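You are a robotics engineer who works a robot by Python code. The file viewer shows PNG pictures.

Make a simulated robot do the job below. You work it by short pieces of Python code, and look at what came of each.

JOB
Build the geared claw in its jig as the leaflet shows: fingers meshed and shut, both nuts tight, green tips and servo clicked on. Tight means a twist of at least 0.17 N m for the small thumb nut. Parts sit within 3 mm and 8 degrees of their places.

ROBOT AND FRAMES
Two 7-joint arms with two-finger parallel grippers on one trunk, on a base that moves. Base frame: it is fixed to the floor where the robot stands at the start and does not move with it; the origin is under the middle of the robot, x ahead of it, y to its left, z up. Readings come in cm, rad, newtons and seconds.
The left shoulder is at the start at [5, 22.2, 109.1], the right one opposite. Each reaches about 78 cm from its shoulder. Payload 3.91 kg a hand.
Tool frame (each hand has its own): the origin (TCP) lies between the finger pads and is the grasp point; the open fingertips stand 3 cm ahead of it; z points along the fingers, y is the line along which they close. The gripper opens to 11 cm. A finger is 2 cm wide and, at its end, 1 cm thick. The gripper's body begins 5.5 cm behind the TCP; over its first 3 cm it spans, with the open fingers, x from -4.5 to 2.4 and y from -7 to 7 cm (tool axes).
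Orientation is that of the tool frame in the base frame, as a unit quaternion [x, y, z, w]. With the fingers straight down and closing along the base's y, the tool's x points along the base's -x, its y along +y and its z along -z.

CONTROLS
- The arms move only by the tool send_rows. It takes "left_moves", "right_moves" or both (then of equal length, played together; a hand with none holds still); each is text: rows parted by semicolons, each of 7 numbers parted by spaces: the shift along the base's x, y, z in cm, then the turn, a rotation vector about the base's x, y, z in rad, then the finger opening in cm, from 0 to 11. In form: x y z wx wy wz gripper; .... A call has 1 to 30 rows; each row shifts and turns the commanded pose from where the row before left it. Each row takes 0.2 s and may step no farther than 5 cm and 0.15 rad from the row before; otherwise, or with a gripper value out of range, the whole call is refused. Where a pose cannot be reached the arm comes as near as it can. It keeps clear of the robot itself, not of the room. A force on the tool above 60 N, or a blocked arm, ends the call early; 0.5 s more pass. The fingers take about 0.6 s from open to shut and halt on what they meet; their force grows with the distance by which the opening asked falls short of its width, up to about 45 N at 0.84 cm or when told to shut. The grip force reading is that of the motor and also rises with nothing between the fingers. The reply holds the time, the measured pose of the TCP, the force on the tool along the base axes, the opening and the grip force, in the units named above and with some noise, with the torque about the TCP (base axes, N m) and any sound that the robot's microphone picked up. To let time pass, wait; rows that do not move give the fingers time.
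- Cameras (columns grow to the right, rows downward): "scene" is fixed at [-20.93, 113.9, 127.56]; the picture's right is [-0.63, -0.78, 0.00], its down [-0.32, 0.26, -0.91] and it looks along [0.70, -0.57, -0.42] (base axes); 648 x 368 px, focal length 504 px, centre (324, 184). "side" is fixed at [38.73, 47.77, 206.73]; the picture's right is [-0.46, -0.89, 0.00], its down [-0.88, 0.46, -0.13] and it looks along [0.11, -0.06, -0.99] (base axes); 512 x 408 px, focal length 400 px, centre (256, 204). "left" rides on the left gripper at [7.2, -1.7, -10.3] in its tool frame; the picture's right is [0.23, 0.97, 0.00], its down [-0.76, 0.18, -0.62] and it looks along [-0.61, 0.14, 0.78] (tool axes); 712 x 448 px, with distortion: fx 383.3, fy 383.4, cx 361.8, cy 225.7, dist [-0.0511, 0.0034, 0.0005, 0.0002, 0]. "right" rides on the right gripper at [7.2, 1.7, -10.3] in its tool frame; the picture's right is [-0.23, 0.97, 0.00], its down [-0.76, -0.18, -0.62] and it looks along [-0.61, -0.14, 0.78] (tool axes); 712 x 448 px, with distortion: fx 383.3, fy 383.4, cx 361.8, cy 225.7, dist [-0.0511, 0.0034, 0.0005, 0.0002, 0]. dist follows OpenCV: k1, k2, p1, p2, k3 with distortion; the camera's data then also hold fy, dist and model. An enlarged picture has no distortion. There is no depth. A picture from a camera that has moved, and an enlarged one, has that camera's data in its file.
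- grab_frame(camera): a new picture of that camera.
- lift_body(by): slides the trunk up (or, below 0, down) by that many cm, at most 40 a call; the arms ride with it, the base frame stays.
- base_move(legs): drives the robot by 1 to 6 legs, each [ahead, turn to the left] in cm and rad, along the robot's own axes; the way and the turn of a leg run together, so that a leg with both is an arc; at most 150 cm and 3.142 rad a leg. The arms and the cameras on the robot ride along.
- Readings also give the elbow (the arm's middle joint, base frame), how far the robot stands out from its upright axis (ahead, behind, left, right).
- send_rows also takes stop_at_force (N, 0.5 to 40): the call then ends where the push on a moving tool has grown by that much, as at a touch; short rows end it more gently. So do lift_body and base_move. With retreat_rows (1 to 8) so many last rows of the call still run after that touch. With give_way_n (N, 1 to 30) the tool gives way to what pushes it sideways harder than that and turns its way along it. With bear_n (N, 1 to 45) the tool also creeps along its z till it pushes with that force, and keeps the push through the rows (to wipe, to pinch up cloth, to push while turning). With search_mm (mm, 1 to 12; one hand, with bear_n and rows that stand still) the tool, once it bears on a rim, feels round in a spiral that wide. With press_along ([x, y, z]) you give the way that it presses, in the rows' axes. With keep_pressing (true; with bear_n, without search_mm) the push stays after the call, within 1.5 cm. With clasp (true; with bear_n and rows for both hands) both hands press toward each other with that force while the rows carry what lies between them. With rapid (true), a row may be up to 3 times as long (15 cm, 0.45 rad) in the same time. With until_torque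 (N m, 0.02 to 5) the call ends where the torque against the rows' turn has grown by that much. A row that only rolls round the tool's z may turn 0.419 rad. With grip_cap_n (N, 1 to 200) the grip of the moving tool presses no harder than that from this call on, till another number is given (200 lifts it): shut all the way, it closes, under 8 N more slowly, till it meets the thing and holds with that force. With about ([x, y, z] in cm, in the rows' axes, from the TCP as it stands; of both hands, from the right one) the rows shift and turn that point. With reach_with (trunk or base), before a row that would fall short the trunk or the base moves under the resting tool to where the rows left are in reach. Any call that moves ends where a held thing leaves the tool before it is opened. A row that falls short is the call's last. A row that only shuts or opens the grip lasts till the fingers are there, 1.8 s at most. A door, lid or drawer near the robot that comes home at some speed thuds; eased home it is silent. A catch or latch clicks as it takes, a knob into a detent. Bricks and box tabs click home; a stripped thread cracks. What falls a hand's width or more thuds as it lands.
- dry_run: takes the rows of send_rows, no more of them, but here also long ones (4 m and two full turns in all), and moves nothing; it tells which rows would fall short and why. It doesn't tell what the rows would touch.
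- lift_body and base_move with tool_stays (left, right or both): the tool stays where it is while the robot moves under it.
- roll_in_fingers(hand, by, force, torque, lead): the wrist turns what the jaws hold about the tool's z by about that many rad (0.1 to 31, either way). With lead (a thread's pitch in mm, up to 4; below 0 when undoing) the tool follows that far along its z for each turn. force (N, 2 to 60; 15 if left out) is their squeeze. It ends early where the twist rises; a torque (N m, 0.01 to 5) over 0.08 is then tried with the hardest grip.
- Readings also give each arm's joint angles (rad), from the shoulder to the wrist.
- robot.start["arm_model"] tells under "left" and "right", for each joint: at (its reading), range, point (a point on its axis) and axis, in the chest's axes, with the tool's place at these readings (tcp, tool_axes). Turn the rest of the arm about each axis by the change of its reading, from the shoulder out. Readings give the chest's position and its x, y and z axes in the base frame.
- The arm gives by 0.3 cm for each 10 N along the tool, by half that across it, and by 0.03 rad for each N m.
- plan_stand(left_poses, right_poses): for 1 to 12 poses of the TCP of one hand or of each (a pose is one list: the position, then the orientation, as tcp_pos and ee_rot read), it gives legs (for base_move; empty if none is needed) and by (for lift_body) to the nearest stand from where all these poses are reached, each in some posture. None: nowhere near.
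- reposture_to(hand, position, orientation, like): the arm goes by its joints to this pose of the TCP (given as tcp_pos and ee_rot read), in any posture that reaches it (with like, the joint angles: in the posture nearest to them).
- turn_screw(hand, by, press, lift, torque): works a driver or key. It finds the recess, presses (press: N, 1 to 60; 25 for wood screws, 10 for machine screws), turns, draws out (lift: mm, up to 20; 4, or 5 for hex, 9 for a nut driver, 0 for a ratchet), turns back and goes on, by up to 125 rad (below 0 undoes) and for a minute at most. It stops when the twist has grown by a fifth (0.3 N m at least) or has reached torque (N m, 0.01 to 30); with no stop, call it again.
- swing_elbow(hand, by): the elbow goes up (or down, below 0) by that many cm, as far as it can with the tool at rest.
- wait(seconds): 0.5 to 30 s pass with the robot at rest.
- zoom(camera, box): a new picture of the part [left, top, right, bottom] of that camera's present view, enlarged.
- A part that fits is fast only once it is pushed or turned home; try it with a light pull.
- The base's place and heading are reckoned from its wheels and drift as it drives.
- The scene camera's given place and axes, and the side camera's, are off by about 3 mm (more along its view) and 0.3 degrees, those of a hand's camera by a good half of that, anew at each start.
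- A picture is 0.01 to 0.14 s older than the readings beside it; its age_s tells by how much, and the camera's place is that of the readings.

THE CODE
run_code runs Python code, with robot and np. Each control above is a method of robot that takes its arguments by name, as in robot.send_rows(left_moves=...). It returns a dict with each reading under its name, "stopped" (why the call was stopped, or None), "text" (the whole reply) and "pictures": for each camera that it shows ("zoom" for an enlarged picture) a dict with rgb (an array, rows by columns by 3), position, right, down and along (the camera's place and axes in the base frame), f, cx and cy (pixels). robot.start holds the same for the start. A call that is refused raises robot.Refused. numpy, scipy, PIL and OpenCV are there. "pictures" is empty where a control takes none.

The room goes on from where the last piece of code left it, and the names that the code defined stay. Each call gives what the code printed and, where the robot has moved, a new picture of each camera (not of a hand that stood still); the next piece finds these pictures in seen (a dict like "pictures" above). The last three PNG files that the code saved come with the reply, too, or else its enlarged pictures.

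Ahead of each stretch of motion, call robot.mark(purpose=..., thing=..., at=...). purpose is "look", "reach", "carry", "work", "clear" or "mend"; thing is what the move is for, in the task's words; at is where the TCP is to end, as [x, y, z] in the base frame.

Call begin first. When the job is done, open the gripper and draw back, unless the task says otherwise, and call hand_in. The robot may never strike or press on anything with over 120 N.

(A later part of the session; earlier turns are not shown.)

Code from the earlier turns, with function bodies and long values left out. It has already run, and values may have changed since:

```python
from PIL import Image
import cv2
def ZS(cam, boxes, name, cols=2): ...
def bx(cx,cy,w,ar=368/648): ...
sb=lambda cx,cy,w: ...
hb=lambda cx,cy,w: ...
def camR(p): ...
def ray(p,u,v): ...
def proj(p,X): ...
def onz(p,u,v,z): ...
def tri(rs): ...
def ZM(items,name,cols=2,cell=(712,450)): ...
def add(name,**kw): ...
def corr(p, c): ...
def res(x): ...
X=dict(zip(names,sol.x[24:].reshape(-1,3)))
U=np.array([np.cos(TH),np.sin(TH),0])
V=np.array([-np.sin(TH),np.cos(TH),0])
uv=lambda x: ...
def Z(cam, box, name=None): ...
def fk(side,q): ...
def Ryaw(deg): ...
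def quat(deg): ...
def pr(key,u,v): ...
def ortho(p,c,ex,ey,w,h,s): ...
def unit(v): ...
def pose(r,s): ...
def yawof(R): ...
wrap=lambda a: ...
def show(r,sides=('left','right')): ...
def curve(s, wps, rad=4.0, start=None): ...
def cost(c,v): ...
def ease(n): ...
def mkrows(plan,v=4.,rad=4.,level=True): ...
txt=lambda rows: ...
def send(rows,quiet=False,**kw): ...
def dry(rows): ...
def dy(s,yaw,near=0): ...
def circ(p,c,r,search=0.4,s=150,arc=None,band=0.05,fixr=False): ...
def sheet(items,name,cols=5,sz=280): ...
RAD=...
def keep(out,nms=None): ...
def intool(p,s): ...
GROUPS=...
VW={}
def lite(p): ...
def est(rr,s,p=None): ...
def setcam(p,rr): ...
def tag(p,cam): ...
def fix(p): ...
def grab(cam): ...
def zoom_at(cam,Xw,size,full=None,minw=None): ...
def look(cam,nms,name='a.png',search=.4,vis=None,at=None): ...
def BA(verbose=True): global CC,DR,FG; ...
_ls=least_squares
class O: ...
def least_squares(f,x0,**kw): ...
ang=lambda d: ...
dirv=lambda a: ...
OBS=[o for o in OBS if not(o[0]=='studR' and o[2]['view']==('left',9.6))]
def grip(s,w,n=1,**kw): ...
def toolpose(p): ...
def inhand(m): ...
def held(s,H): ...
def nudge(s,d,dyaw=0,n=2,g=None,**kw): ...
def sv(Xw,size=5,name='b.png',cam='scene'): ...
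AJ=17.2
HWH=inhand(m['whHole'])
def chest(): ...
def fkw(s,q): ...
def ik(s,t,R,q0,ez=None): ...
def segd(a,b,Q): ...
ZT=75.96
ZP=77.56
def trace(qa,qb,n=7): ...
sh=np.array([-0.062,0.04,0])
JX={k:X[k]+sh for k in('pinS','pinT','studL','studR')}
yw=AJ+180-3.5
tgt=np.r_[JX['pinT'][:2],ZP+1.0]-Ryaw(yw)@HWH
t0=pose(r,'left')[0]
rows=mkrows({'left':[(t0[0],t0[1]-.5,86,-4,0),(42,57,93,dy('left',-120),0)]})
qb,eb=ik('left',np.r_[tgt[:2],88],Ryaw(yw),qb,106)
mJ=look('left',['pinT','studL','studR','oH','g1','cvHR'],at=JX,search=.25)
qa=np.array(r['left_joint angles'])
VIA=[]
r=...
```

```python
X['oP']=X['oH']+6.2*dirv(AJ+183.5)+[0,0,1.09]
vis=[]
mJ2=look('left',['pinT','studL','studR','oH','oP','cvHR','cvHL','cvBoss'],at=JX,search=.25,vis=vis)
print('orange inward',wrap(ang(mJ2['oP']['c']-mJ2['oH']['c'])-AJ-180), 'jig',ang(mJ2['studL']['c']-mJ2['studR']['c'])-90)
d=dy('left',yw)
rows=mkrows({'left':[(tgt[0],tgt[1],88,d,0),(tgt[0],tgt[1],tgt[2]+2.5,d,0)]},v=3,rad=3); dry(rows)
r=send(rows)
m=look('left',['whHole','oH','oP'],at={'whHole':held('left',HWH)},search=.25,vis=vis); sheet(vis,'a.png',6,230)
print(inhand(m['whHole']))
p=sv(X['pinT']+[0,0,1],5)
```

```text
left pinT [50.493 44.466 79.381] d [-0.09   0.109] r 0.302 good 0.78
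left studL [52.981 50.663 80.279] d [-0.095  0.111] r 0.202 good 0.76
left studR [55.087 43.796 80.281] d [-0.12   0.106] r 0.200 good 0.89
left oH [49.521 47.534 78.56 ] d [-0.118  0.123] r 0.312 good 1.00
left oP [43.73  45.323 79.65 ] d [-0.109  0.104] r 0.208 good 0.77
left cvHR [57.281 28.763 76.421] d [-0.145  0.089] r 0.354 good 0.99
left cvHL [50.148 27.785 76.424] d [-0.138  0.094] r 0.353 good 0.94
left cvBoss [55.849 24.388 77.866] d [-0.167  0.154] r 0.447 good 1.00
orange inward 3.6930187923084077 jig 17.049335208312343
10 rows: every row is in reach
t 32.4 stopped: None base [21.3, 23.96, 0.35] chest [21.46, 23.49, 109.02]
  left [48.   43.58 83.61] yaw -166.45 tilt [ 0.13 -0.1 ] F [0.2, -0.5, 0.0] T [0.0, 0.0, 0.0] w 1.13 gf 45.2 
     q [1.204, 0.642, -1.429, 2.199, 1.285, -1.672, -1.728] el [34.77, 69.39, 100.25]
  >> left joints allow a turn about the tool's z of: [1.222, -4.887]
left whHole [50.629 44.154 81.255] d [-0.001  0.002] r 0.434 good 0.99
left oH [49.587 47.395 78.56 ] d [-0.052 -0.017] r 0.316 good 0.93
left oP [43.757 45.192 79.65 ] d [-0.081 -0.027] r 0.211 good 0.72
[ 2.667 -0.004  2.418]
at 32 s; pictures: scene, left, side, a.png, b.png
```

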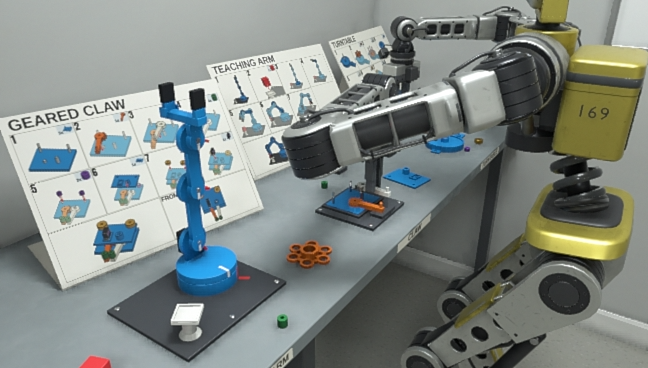

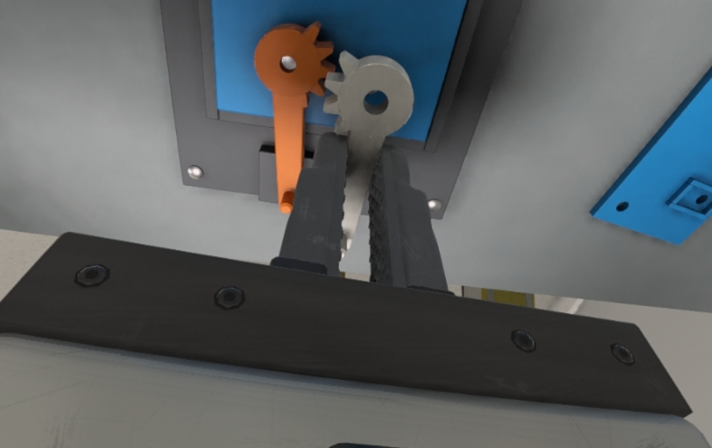

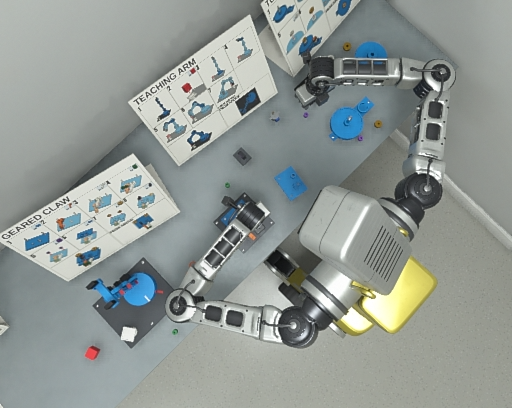

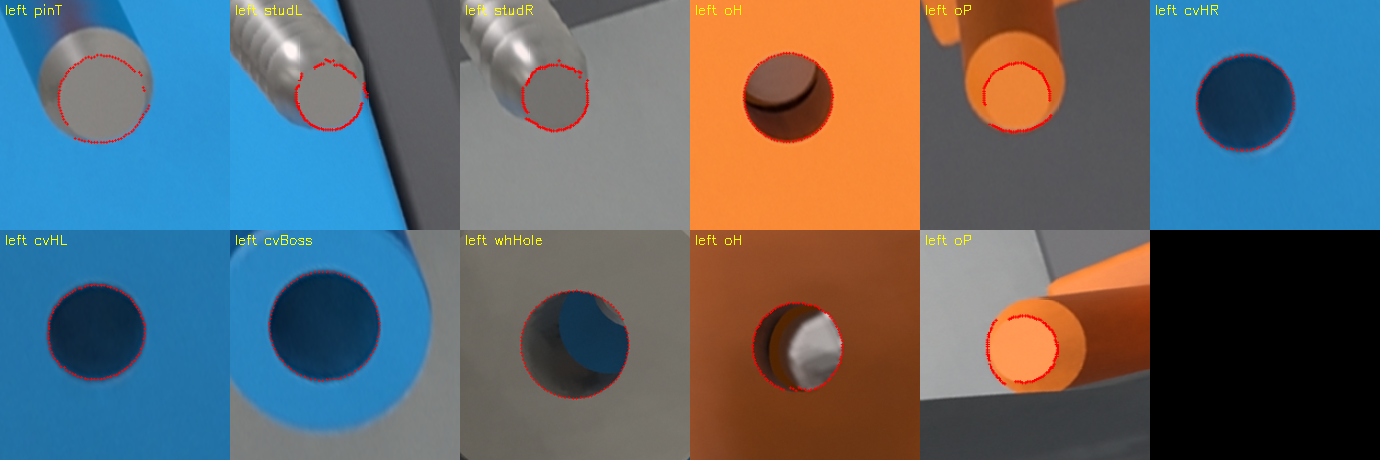

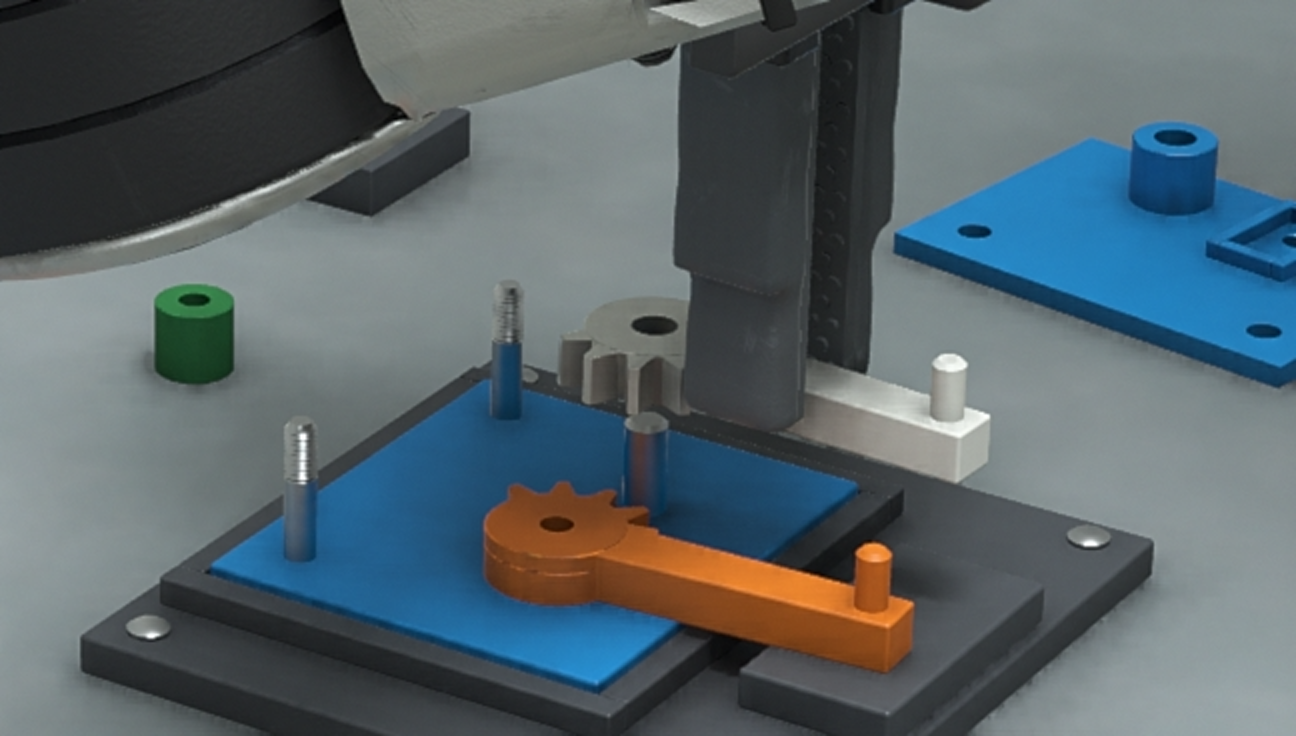

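```python
PT=np.array([0.975,-3.063,0])
e=m['oH']['c']+PT-m['whHole']['c']
r=nudge('left',[e[0],e[1],-0.65])
m=look('left',['whHole','oH','oP','pinT'],at={'whHole':held('left',HWH),'pinT':JX['pinT']},search=.25)
e=m['oH']['c']+PT-m['whHole']['c']; print(e,m['pinT']['c']-m['whHole']['c'])
# overlay both gears, each flattened at its own height
p=zoom_at('left',(m['oH']['c']+m['whHole']['c'])/2,6); c=(m['oH']['c']+m['whHole']['c'])/2
a=ortho(fix(p),np.r_[c[:2],m['oH']['c'][2]],-V,-U,7,5,130); b=ortho(fix(p),np.r_[c[:2]-e[:2],m['whHole']['c'][2]],-V,-U,7,5,130)
Image.fromarray((a*.5+b*.5).astype(np.uint8)).save('b.png')
```

```text
t 33.1 stopped: None base [21.3, 23.96, 0.35] chest [21.45, 23.5, 109.01]
  left [47.93 43.68 82.96] yaw -166.45 tilt [ 0.01 -0.11] F [-0.3, 0.0, -0.1] T [0.01, -0.01, -0.01] w 1.13 gf 45.7 
     q [1.19, 0.651, -1.44, 2.199, 1.267, -1.658, -1.737] el [35.06, 69.56, 99.97]
  >> left joints allow a turn about the tool's z of: [1.222, -4.887]
left whHole [50.504 44.29  80.555] d [-0.     0.003] r 0.435 good 1.00
left oH [49.586 47.315 78.56 ] d [-0.053 -0.097] r 0.315 good 0.93
left oP [43.881 45.246 79.65 ] d [0.042 0.027] r 0.200 good 0.31
left pinT [50.309 44.129 79.381] d [-0.274 -0.227] r 0.288 good 0.44
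[ 0.056 -0.039 -1.995] [-0.195 -0.161 -1.174]
at 33 s; pictures: scene, left, side, a.png, b.png
```

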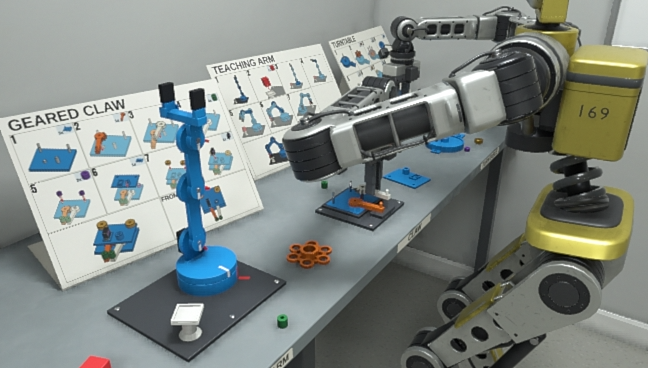

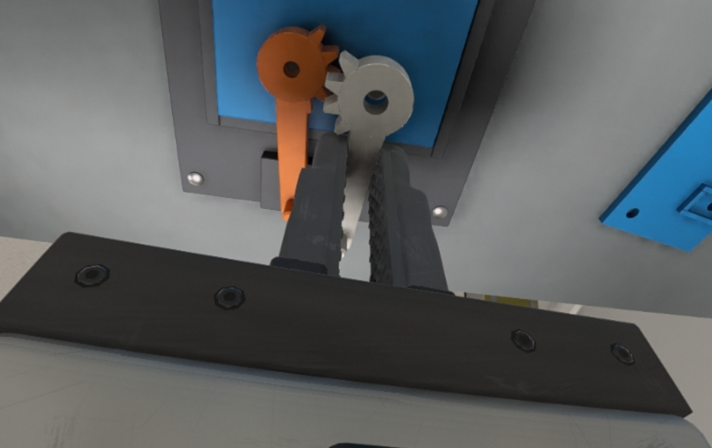

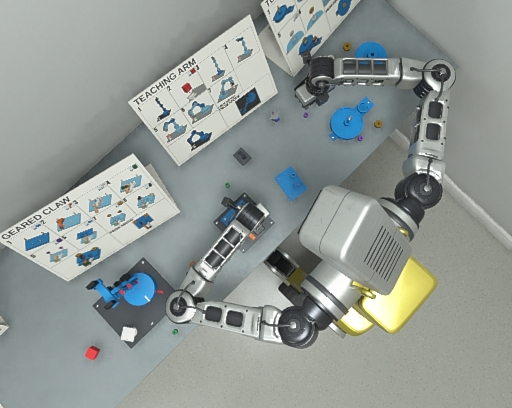

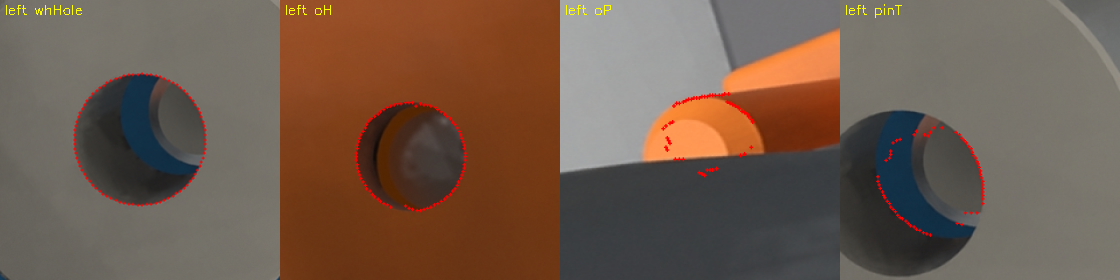

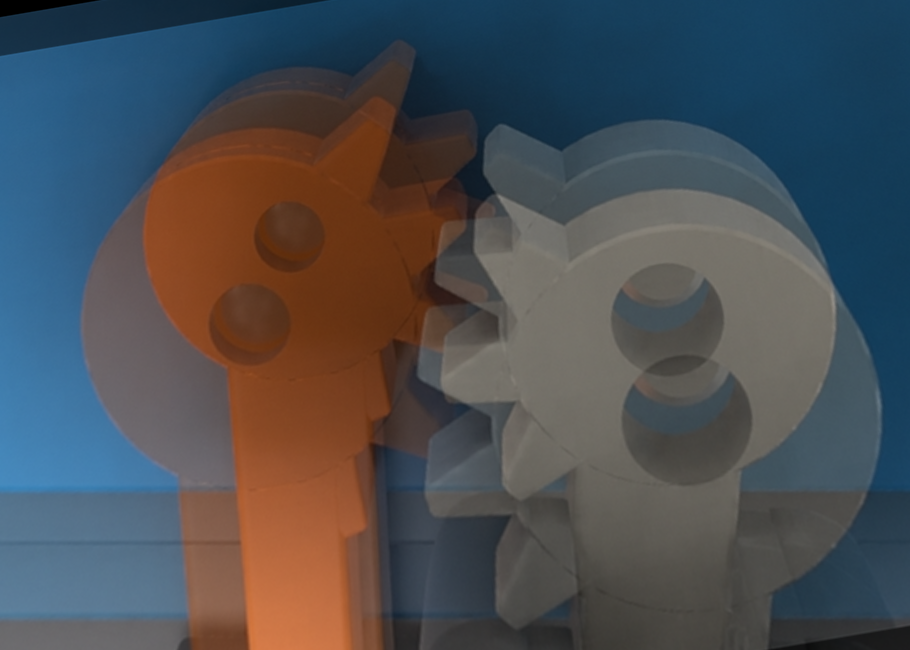

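```python
r=send({'left':[[.04,-.025,-0.15,0,0,0,0]]+[[0,0,-0.2,0,0,0,0]]*10},stop_at_force=5)
print(held('left',HWH))
m=look('left',['whHole','oH'],at={'whHole':held('left',HWH)},search=.25)
def top(cam,c,w=8,h=6,name='c.png',s=130):
    p=zoom_at(cam,c,max(h,w*.7)*1.15); Image.fromarray(ortho(fix(p),c,-V,-U,w,h,s)).save(name); return p
p=top('left',np.r_[((JX['pinS']+JX['pinT'])/2-1.0*U)[:2],78.56],8,7)
p=sv(X['pinT'],5)
```

```text
t 36.1 stopped: stopped in row 11 (left hand): the force on the tool changed by as much as was asked; the commanded pose now lies on the row's line, as far along as the tool got base [21.31, 23.96, 0.35] chest [21.45, 23.5, 109.01]
  left [48.02 43.8  80.87] yaw -166.45 tilt [ 0.13 -0.1 ] F [0.2, -0.5, 0.1] T [0.02, -0.01, 0.0] w 1.13 gf 44.9 
     q [1.155, 0.649, -1.471, 2.176, 1.211, -1.625, -1.749] el [34.6, 69.44, 98.88]
  >> left joints allow a turn about the tool's z of: [1.222, -4.887]
  >> stopped in row 11 (left hand): the force on the tool changed by as much as was asked; the commanded pose now lies on the row's line, as far along as the tool got
[50.583 44.304 78.595]
left whHole [50.351 44.163 78.595] d [-0.231 -0.141] r 0.426 good 0.87
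left oH [49.606 47.388 78.56 ] d [-0.032 -0.023] r 0.315 good 0.96
at 36 s; pictures: scene, left, side, a.png, c.png, b.png
```

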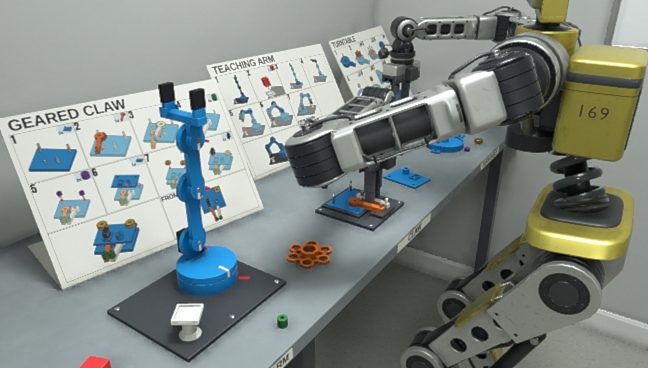

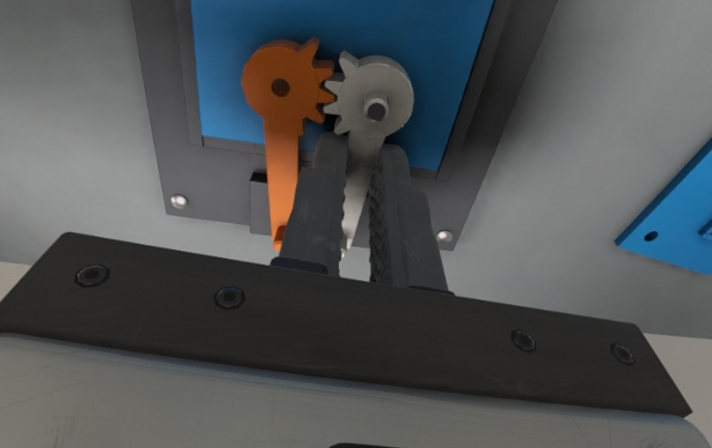

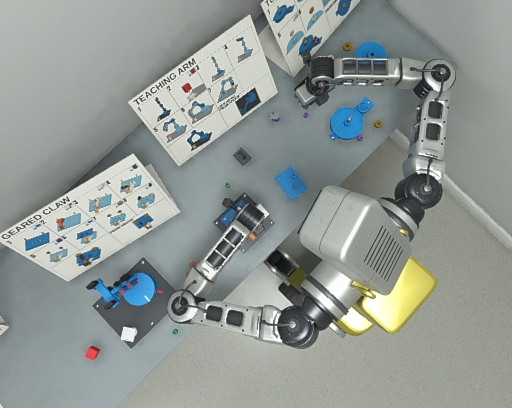

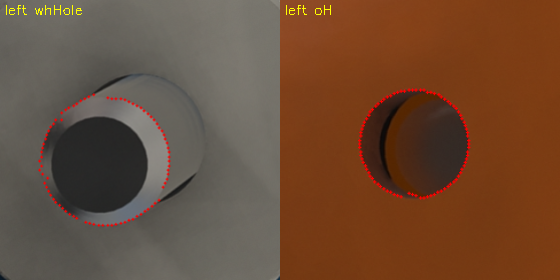

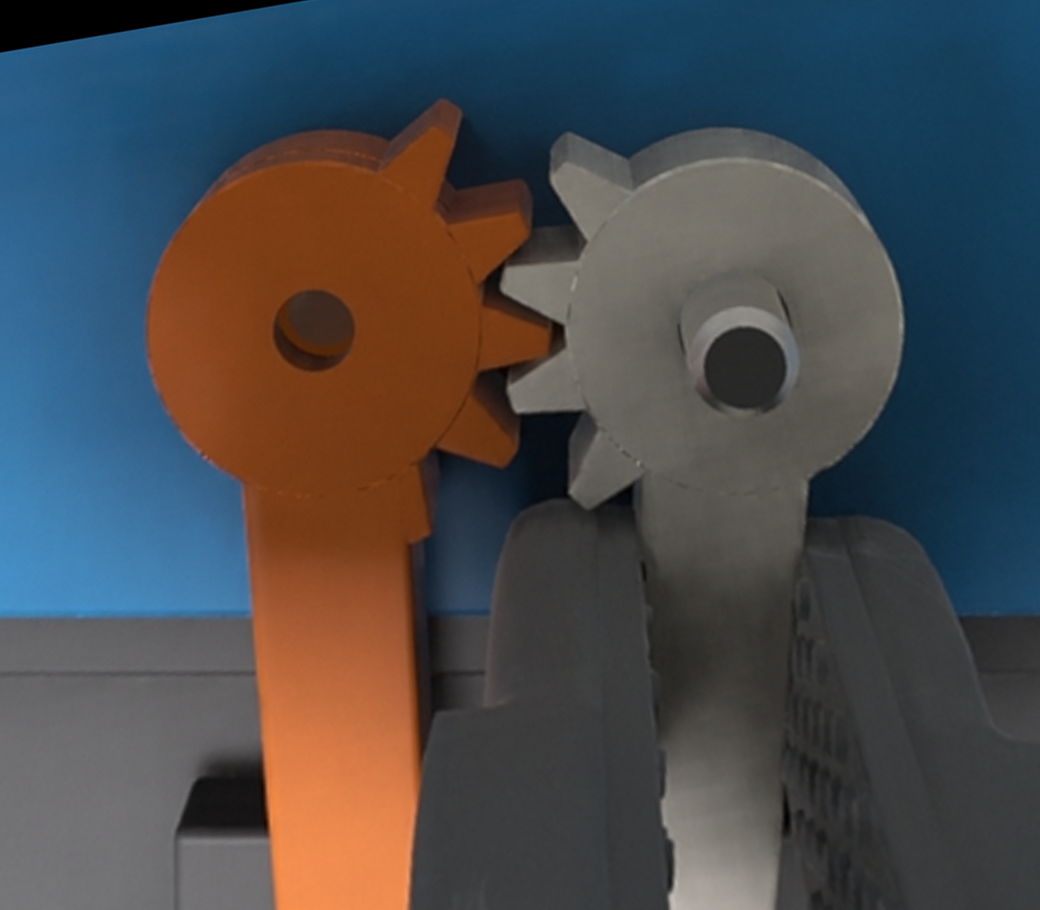

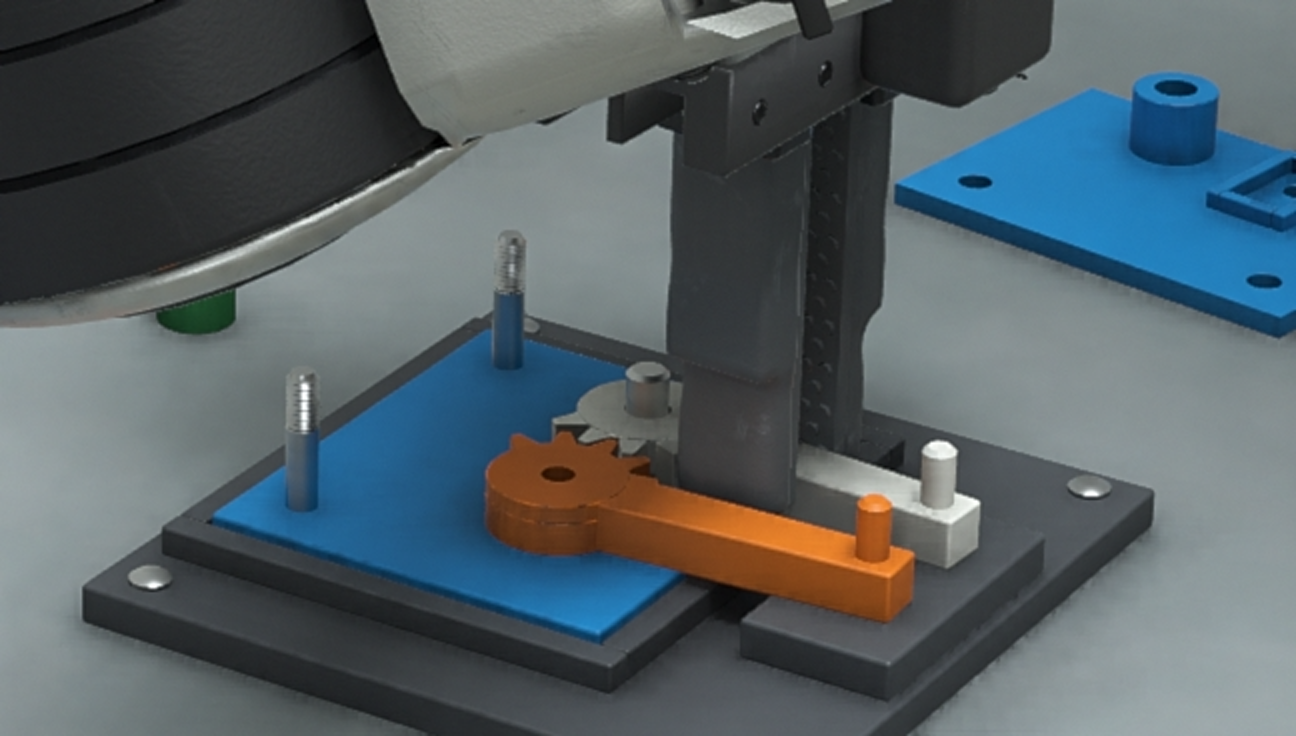

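```python
keep(mJ,['g1','cvHR']); keep(mJ2,['cvHR','cvHL','cvBoss']); BA(False)
robot.mark(purpose='clear',thing='white finger',at=[48,43.8,86])
r=grip('left',1.7)
t0=pose(r,'left')[0]; g=X['g1']; yg=AJ-90; d=dy('left',yg)
rows=mkrows({'left':[(t0[0],t0[1],84.5,0,1.7),(t0[0]+2,t0[1],88,d*.15,2),(g[0],g[1],87.5,d*.97,3.2),(g[0],g[1],ZT+3.35,d,3.2)]},v=3,rad=3); dry(rows)
robot.mark(purpose='reach',thing='green tip',at=[float(g[0]),float(g[1]),ZT+3.35])
r=send(rows)
RAD.update(g1=.32,g2=.32)
X['wP']=np.r_[JX['pinT'][:2],79.65]+6.2*dirv(AJ+176.5)
vis=[]; m=look('left',['g1'],vis=vis); print(inhand(m['g1']))
ms=look('side',['oH','pinT','oP','wP','studL','studR'],at=JX,search=.25,vis=vis); sheet(vis,'a.png',4)
```

```text
rms 0.67 worst [('ttS2', ('side', 0), 4.3), ('pBL', ('left', 0), 3.5), ('rest1', ('side', 0), 3.4), ('pFL', ('left', 9.6), 3.1)] DR [-0.689 -0.295] 0.15 FG [0.978 0.079 3.005]
t 36.6 stopped: None base [21.3, 23.96, 0.35] chest [21.45, 23.5, 109.01]
  left [48.02 43.79 80.87] yaw -166.45 tilt [ 0.13 -0.1 ] F [0.7, -0.1, -0.6] T [0.03, 0.01, 0.01] w 1.72 gf 0.0 
     q [1.155, 0.648, -1.473, 2.176, 1.21, -1.625, -1.747] el [34.6, 69.44, 98.88]
  >> left joints allow a turn about the tool's z of: [1.222, -4.887]
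17 rows: every row is in reach
t 40.4 stopped: None base [21.3, 23.96, 0.35] chest [21.48, 23.53, 108.9]
  left [63.02 44.95 79.43] yaw -72.75 tilt [0.04 0.25] F [0.1, -0.5, -0.1] T [0.01, 0.01, 0.04] w 3.32 gf 0.0 
     q [1.162, 0.351, -1.351, 1.497, 1.182, -1.613, -0.518] el [40.54, 62.76, 97.97]
  >> left joints allow a turn about the tool's z of: [2.443, -3.84]
left g1 [63.094 44.919 77.456] d [-0.086  0.003] r 0.324 good 1.00
[0.036 0.133 1.949]
side oH [49.624 47.427 78.56 ] d [-0.014  0.016] r 0.294 good 0.68
side pinT [50.591 44.354 79.381] d [ 0.008 -0.003] r 0.318 good 0.86
side oP [43.572 45.327 79.65 ] d [-0.267  0.107] r 0.195 good 0.36
side wP [44.414 42.97  79.65 ] d [-0.146  0.082] r 0.205 good 0.42
side studL [53.066 50.564 80.279] d [-0.01   0.012] r 0.213 good 0.90
side studR [55.192 43.674 80.281] d [-0.015 -0.016] r 0.209 good 0.91
at 40 s; pictures: scene, left, side, a.png
```

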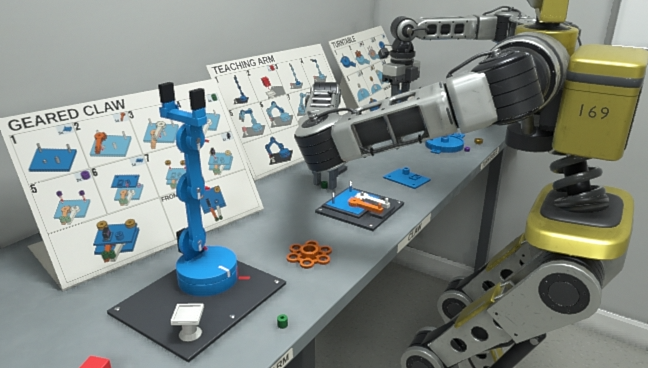

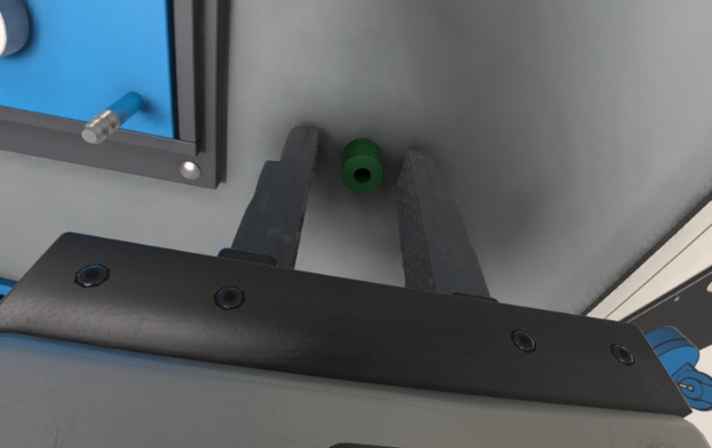

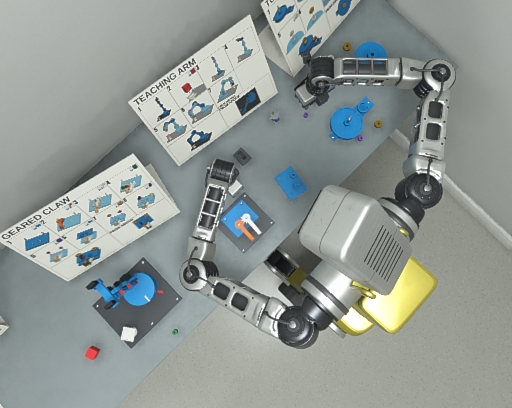

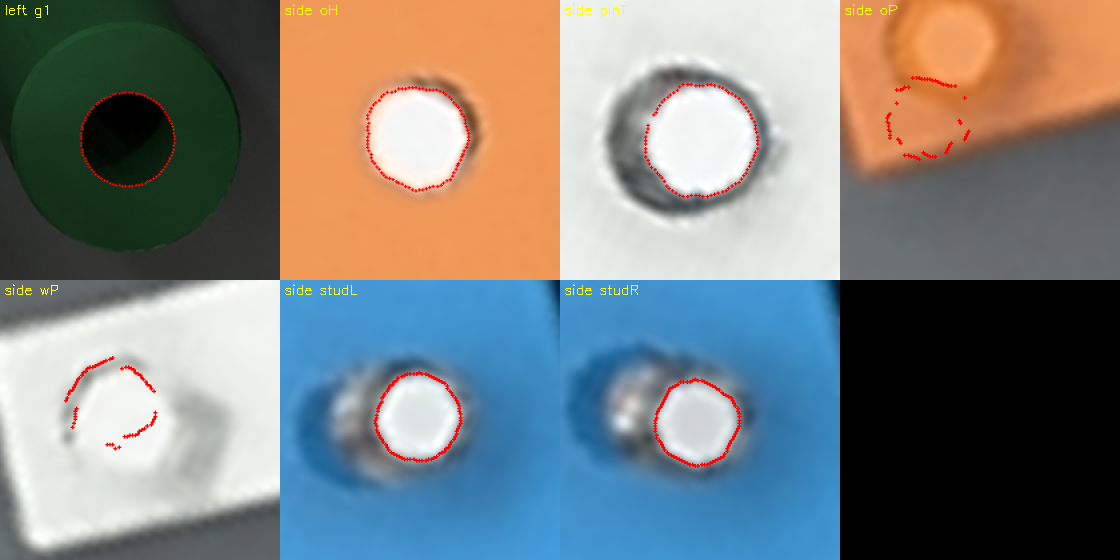

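```python
keep(m,['g1'])
JC=(JX['pinS']+JX['pinT'])/2
p=top('side',np.r_[(JC-2.5*U)[:2],78.56],8,10,'a.png',100)
p=sv(JC-2.5*U,5)
```

```text
at 40 s; pictures: a.png, b.png
```

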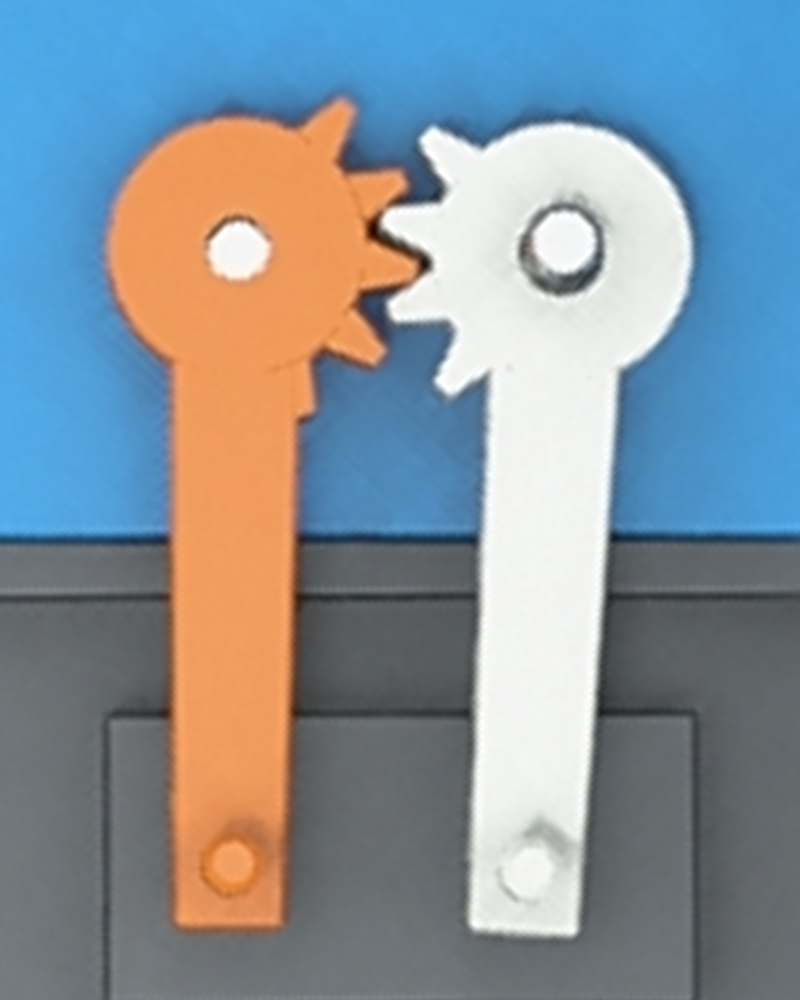

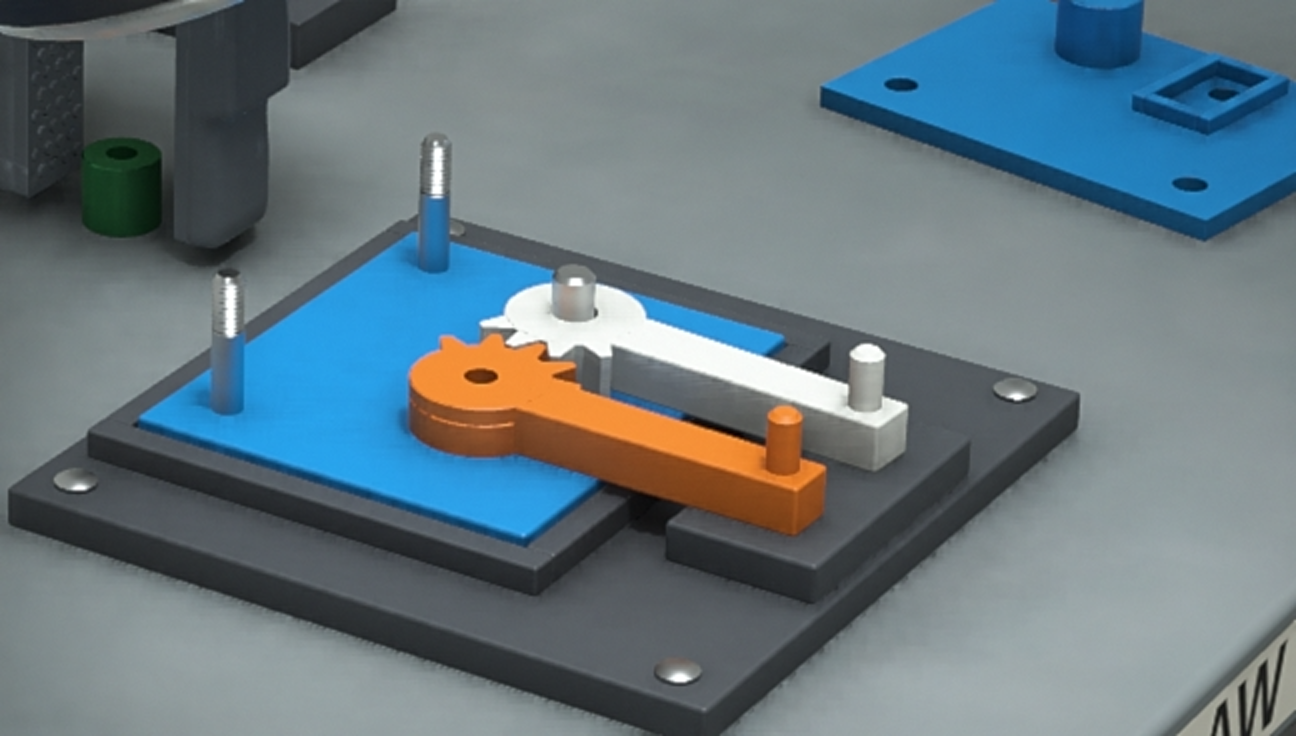

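```python
X['oP']=np.r_[JX['pinS'][:2],79.65]+6.2*dirv(AJ+179.3); X['wP']=np.r_[JX['pinT'][:2],79.65]+6.24*dirv(AJ+176.4)
r=grip('left',0)
vis=[]; m=look('left',['g1'],vis=vis); HG=inhand(m['g1']); print(HG)
tgt=np.r_[X['wP'][:2],78.56+1.5]-Ryaw(yg)@HG
t0=pose(r,'left')[0]
rows=mkrows({'left':[(t0[0],t0[1],87.5,0,0),(tgt[0],tgt[1],88,0,0),(tgt[0],tgt[1],85.3,0,0)]},v=3.5,rad=3); dry(rows)
robot.mark(purpose='carry',thing='green tip',at=[float(x) for x in tgt])
r=send(rows)
m=look('left',['g1','wP','oP','oH','pinT'],at={'g1':held('left',HG),'pinT':JX['pinT']},search=.25,vis=vis); sheet(vis,'a.png',6,230)
print(inhand(m['g1']), m['wP']['c']-m['g1']['c'])
```

```text
t 41.0 stopped: None base [21.3, 23.96, 0.35] chest [21.48, 23.53, 108.89]
  left [63.06 45.   79.45] yaw -72.75 tilt [0.04 0.25] F [0.1, -0.6, 0.4] T [0.01, 0.01, 0.0] w 1.47 gf 44.9 
     q [1.164, 0.351, -1.351, 1.496, 1.182, -1.611, -0.52] el [40.54, 62.76, 97.97]
  >> left joints allow a turn about the tool's z of: [2.443, -3.84]
left g1 [63.091 44.769 77.456] d [-0.089 -0.146] r 0.329 good 1.00
[-0.123  0.015  1.983]
10 rows: every row is in reach
t 43.5 stopped: None base [21.3, 23.96, 0.35] chest [21.48, 23.53, 108.92]
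  left [44.48 42.72 85.11] yaw -72.75 tilt [-0.32 -0.05] F [0.4, -0.5, 0.1] T [-0.01, 0.03, -0.03] w 1.47 gf 44.9 
     q [1.22, 0.661, -1.428, 2.337, 1.325, -1.703, 0.024] el [35.02, 69.71, 100.68]
  >> left joints allow a turn about the tool's z of: [2.967, -2.967]
left g1 [44.522 42.622 83.119] d [ 0.003 -0.002] r 0.329 good 0.99
left wP [44.534 42.806 79.65 ] d [ 0.016 -0.084] r 0.220 good 0.40
left oP [43.689 45.661 79.65 ] d [-0.005  0.011] r 0.201 good 1.00
left oH [49.603 47.384 78.56 ] d [-0.036 -0.027] r 0.314 good 0.98
left pinT [50.515 44.311 79.381] d [-0.069 -0.046] r 0.299 good 0.98
[-0.126  0.017  1.983] [ 0.013  0.184 -3.469]
at 43 s; pictures: scene, left, side, a.png
```

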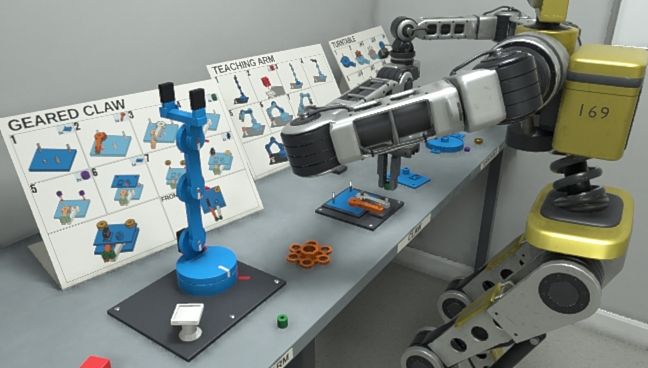

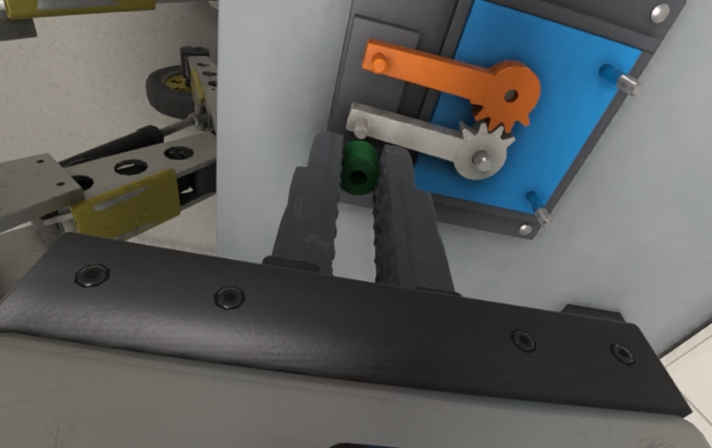

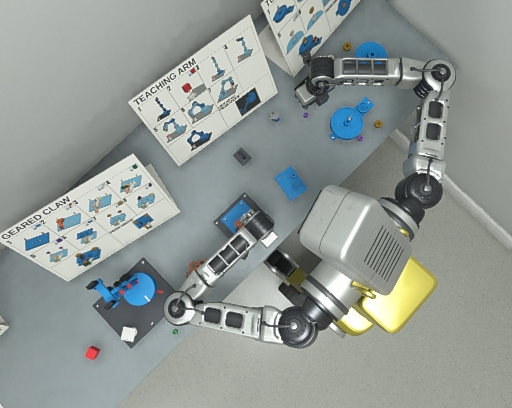

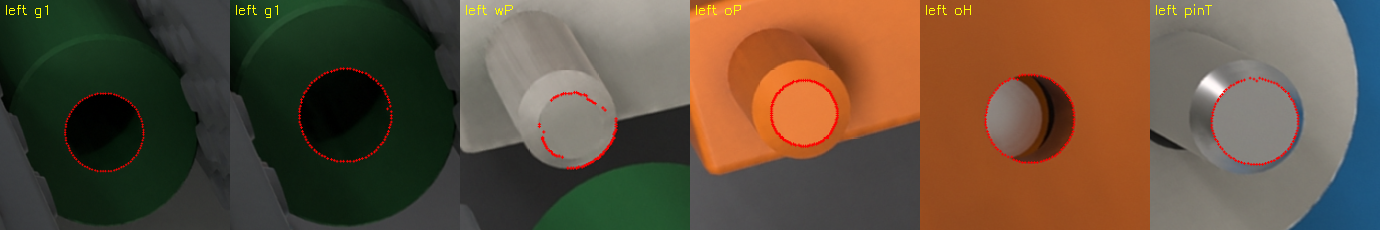

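```python
def overlay(p,circles,k=2):
    im=cv2.resize((255*(p['rgb']/255.)**.6).astype(np.uint8),None,fx=k,fy=k,interpolation=cv2.INTER_CUBIC); q=fix(p)
    for c,rr,col in circles:
        for a in np.arange(0,360,10):
            u=proj(q,np.asarray(c)+rr*dirv(a))*k-.5; cv2.circle(im,(int(round(u[0])),int(round(u[1]))),1,col,-1)
    return im
c=m['g1']['c']; Zv=np.array([0,0,1.])
cs=[(c,.8,(255,0,0)),(c,.32,(255,0,0)),(c-1.5*Zv,.8,(255,255,0)),(X['wP'],.2,(0,0,255))]
pl=zoom_at('left',c-Zv,3.5); ps=zoom_at('scene',c-1.5*Zv,3,minw=54)
Image.fromarray(overlay(pl,cs)).save('a.png'); Image.fromarray(overlay(ps,cs)).save('b.png')
```

```text
at 43 s; pictures: a.png, b.png
```

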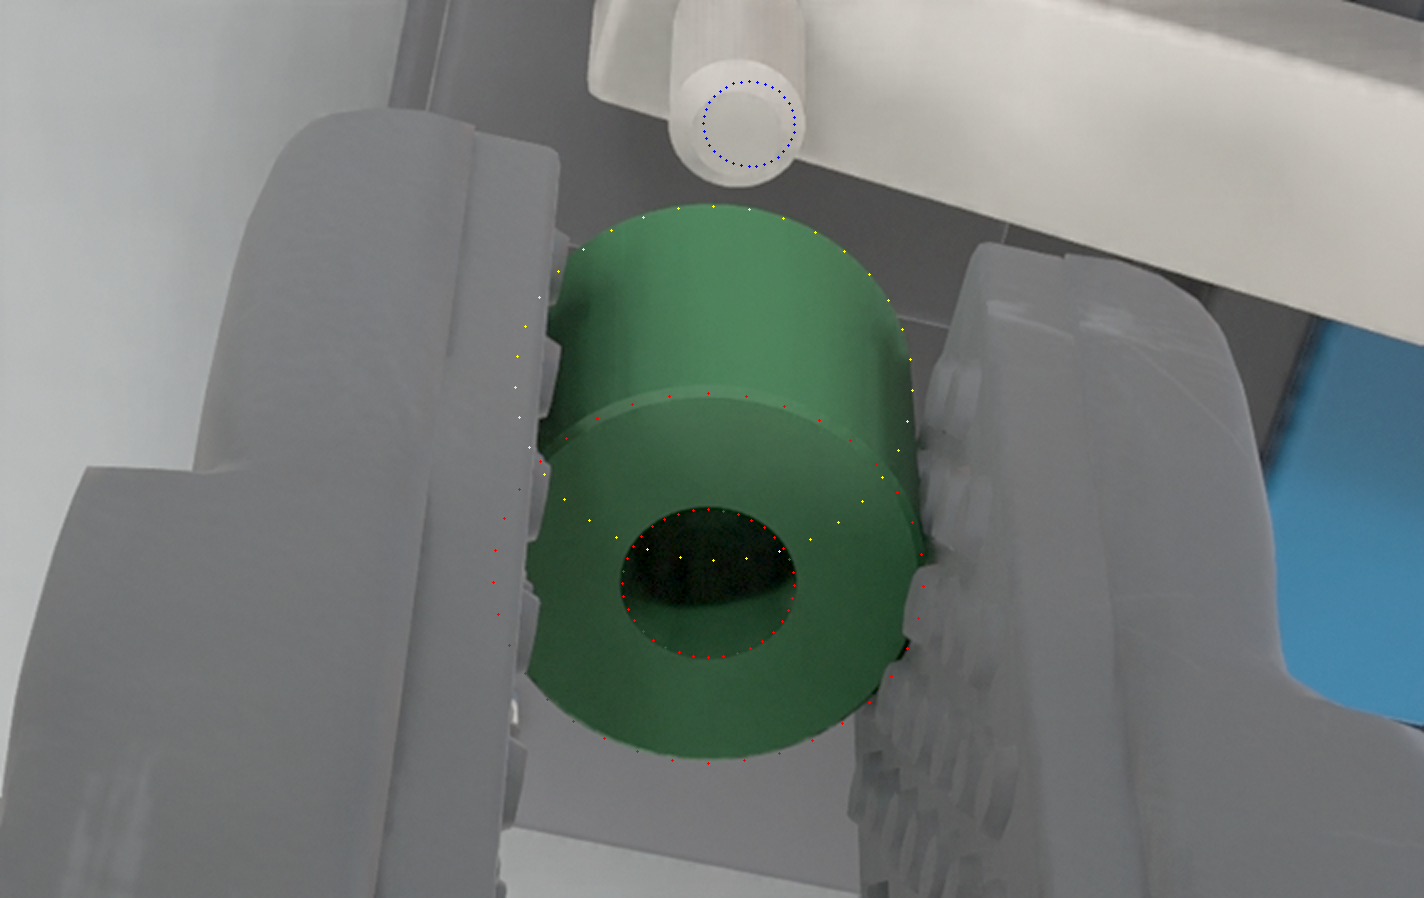

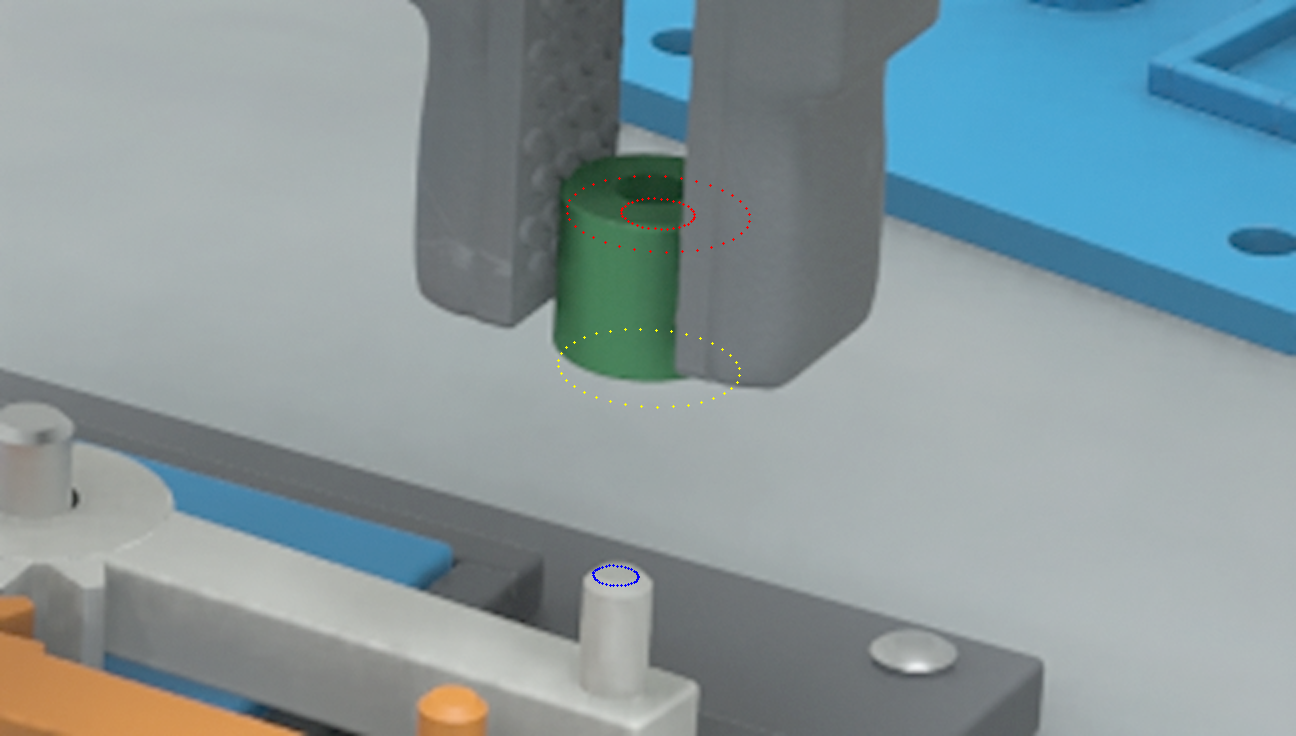

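```python
for k in('pinT','studL','studR'): X[k+'2']=JX[k].copy(); RAD[k+'2']=RAD[k]
def keep2(out,nms):
    for n in nms: OBS.append((n+'2' if n in JX else n,out[n]['p']['cam'],out[n]['p'],*out[n]['px']))
keep2(mJ,['pinT','studL','studR','oH']); keep2(mJ2,['pinT','studL','studR','oH']); keep2(ms,['pinT','studL','studR','oH']); keep2(m,['pinT','oH','oP'])
vis=[]
a=look('left',['studL','studR'],at=JX,search=.2,vis=vis); b=look('scene',['studL','studR','pinT','oH'],at=JX,search=.2,vis=vis); sheet(vis,'a.png',6,230)
keep2(a,[k for k in a if a[k]['good']>.6]); keep2(b,[k for k in b if b[k]['good']>.5])
OBS+=[('wP','left',pl,738/2,134/2),('wP','scene',ps,618/2,573/2)]
X['hg']=c.copy(); OBS+=[('hg','left',pl,708.5/2,583/2),('hg','scene',ps,652/2,188/2)]
GROUPS+=[['studL','studL2','studR2'],['pinT','pinT2'],['oP','wP']]
BA(False); print(VW[pl['view']])
t,R=toolpose(pl); print(t,'in hand',R.T@(X['hg']-t)); 
for k in('hg','wP','oP','oH','pinT2','studL2','studR2'): print(k,X[k])
```

```text
left studL [52.99  50.476 80.279] d [-0.086 -0.076] r 0.199 good 0.96
left studR [55.082 43.636 80.281] d [-0.125 -0.054] r 0.198 good 0.94
scene studL [53.055 50.579 80.279] d [-0.022  0.027] r 0.205 good 0.57
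scene studR [55.171 43.7   80.281] d [-0.036  0.01 ] r 0.198 good 0.57
scene pinT [50.589 44.359 79.381] d [0.005 0.003] r 0.311 good 0.50
scene oH [49.664 47.453 78.56 ] d [0.025 0.042] r 0.296 good 0.91
rms 0.67 worst [('ttS2', ('side', 0), 4.3), ('pBL', ('left', 0), 3.4), ('rest1', ('side', 0), 3.3), ('pFL', ('left', 9.6), 3.1)] DR [-0.7   -0.288] 0.13 FG [0.978 0.079 3.005]
[ 0.021  0.002 -0.106 -0.     0.001 -0.   ]
[44.472 42.812 85.186] in hand [ 0.018 -0.015  1.749]
hg [44.444 42.821 83.438]
wP [44.513 42.865 79.656]
oP [43.697 45.715 79.656]
oH [49.616 47.454 78.567]
pinT2 [50.595 44.352 79.347]
studL2 [53.079 50.566 80.249]
studR2 [55.205 43.675 80.244]
at 43 s; pictures: a.png
```

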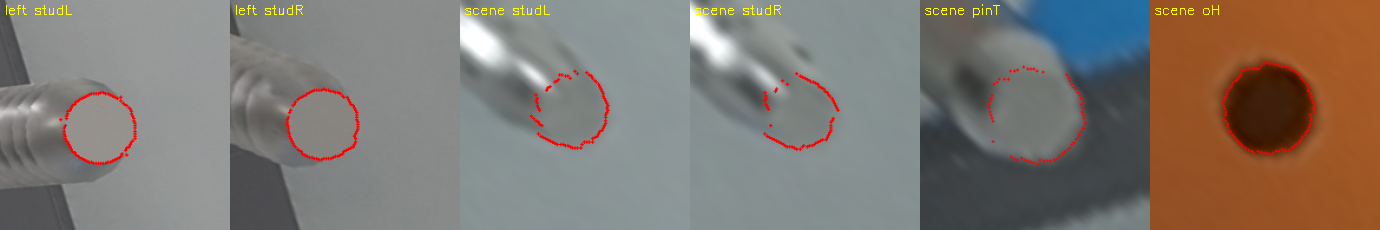

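```python
HG=R.T@(X['hg']-t)
def register(s,nms,vis=None,mingood=.7,search=.25):
    out=look(s,nms,search=search,vis=vis if vis is not None else []); out={k:v for k,v in out.items() if v['good']>=mingood}
    v=next(iter(out.values()))['p']['view']
    def f(w):
        VW[v]=w; return np.r_[np.concatenate([(proj(fix(o['p']),X[k])-o['px'])*np.linalg.norm(X[k]-o['p']['position'])/o['p']['f']/.015 for k,o in out.items()]),w/[.06,.06,.06,.001,.001,.001]]
    so=_ls(f,np.zeros(6),x_scale=[.06]*3+[.001]*3); VW[v]=so.x; print('registered on',list(out),so.x[:3],so.fun[:-6].round(1)); return out
e=X['wP']-X['hg']
r=nudge('left',[e[0],e[1],-2.0],n=3)
vis=[]; o=register('left',['oP','oH','pinT2','studL2','studR2'],vis); sheet(vis,'a.png')
h=held('left',HG); e=X['wP']-h; print(h,e)
p=sv(X['wP'],3)
```

```text
t 44.4 stopped: None base [21.3, 23.96, 0.35] chest [21.48, 23.53, 108.92]
  left [44.68 42.95 83.28] yaw -72.75 tilt [-0.3  -0.21] F [-0.6, -0.7, 0.1] T [0.02, 0.02, 0.02] w 1.47 gf 45.4 
     q [1.183, 0.668, -1.464, 2.32, 1.26, -1.674, 0.002] el [34.49, 69.81, 99.8]
  >> left joints allow a turn about the tool's z of: [2.967, -3.142]
left oP [43.713 45.694 79.656] d [ 0.015 -0.021] r 0.201 good 1.00
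left oH [49.649 47.429 78.567] d [ 0.032 -0.025] r 0.315 good 0.99
left pinT2 [50.594 44.329 79.347] d [-0.002 -0.024] r 0.301 good 0.98
left studL2 [53.081 50.537 80.249] d [ 0.002 -0.029] r 0.201 good 0.87
left studR2 [55.2   43.648 80.244] d [-0.005 -0.027] r 0.200 good 0.93
registered on ['oP', 'oH', 'pinT2', 'studL2', 'studR2'] [-0.005 -0.015 -0.032] [ 0.   0.1 -1.2 -0.7  0.5  0.2  0.1  0.3  0.5  0. ]
[44.553 42.925 81.526] [-0.04  -0.059 -1.87 ]
at 44 s; pictures: scene, left, side, a.png, b.png
```

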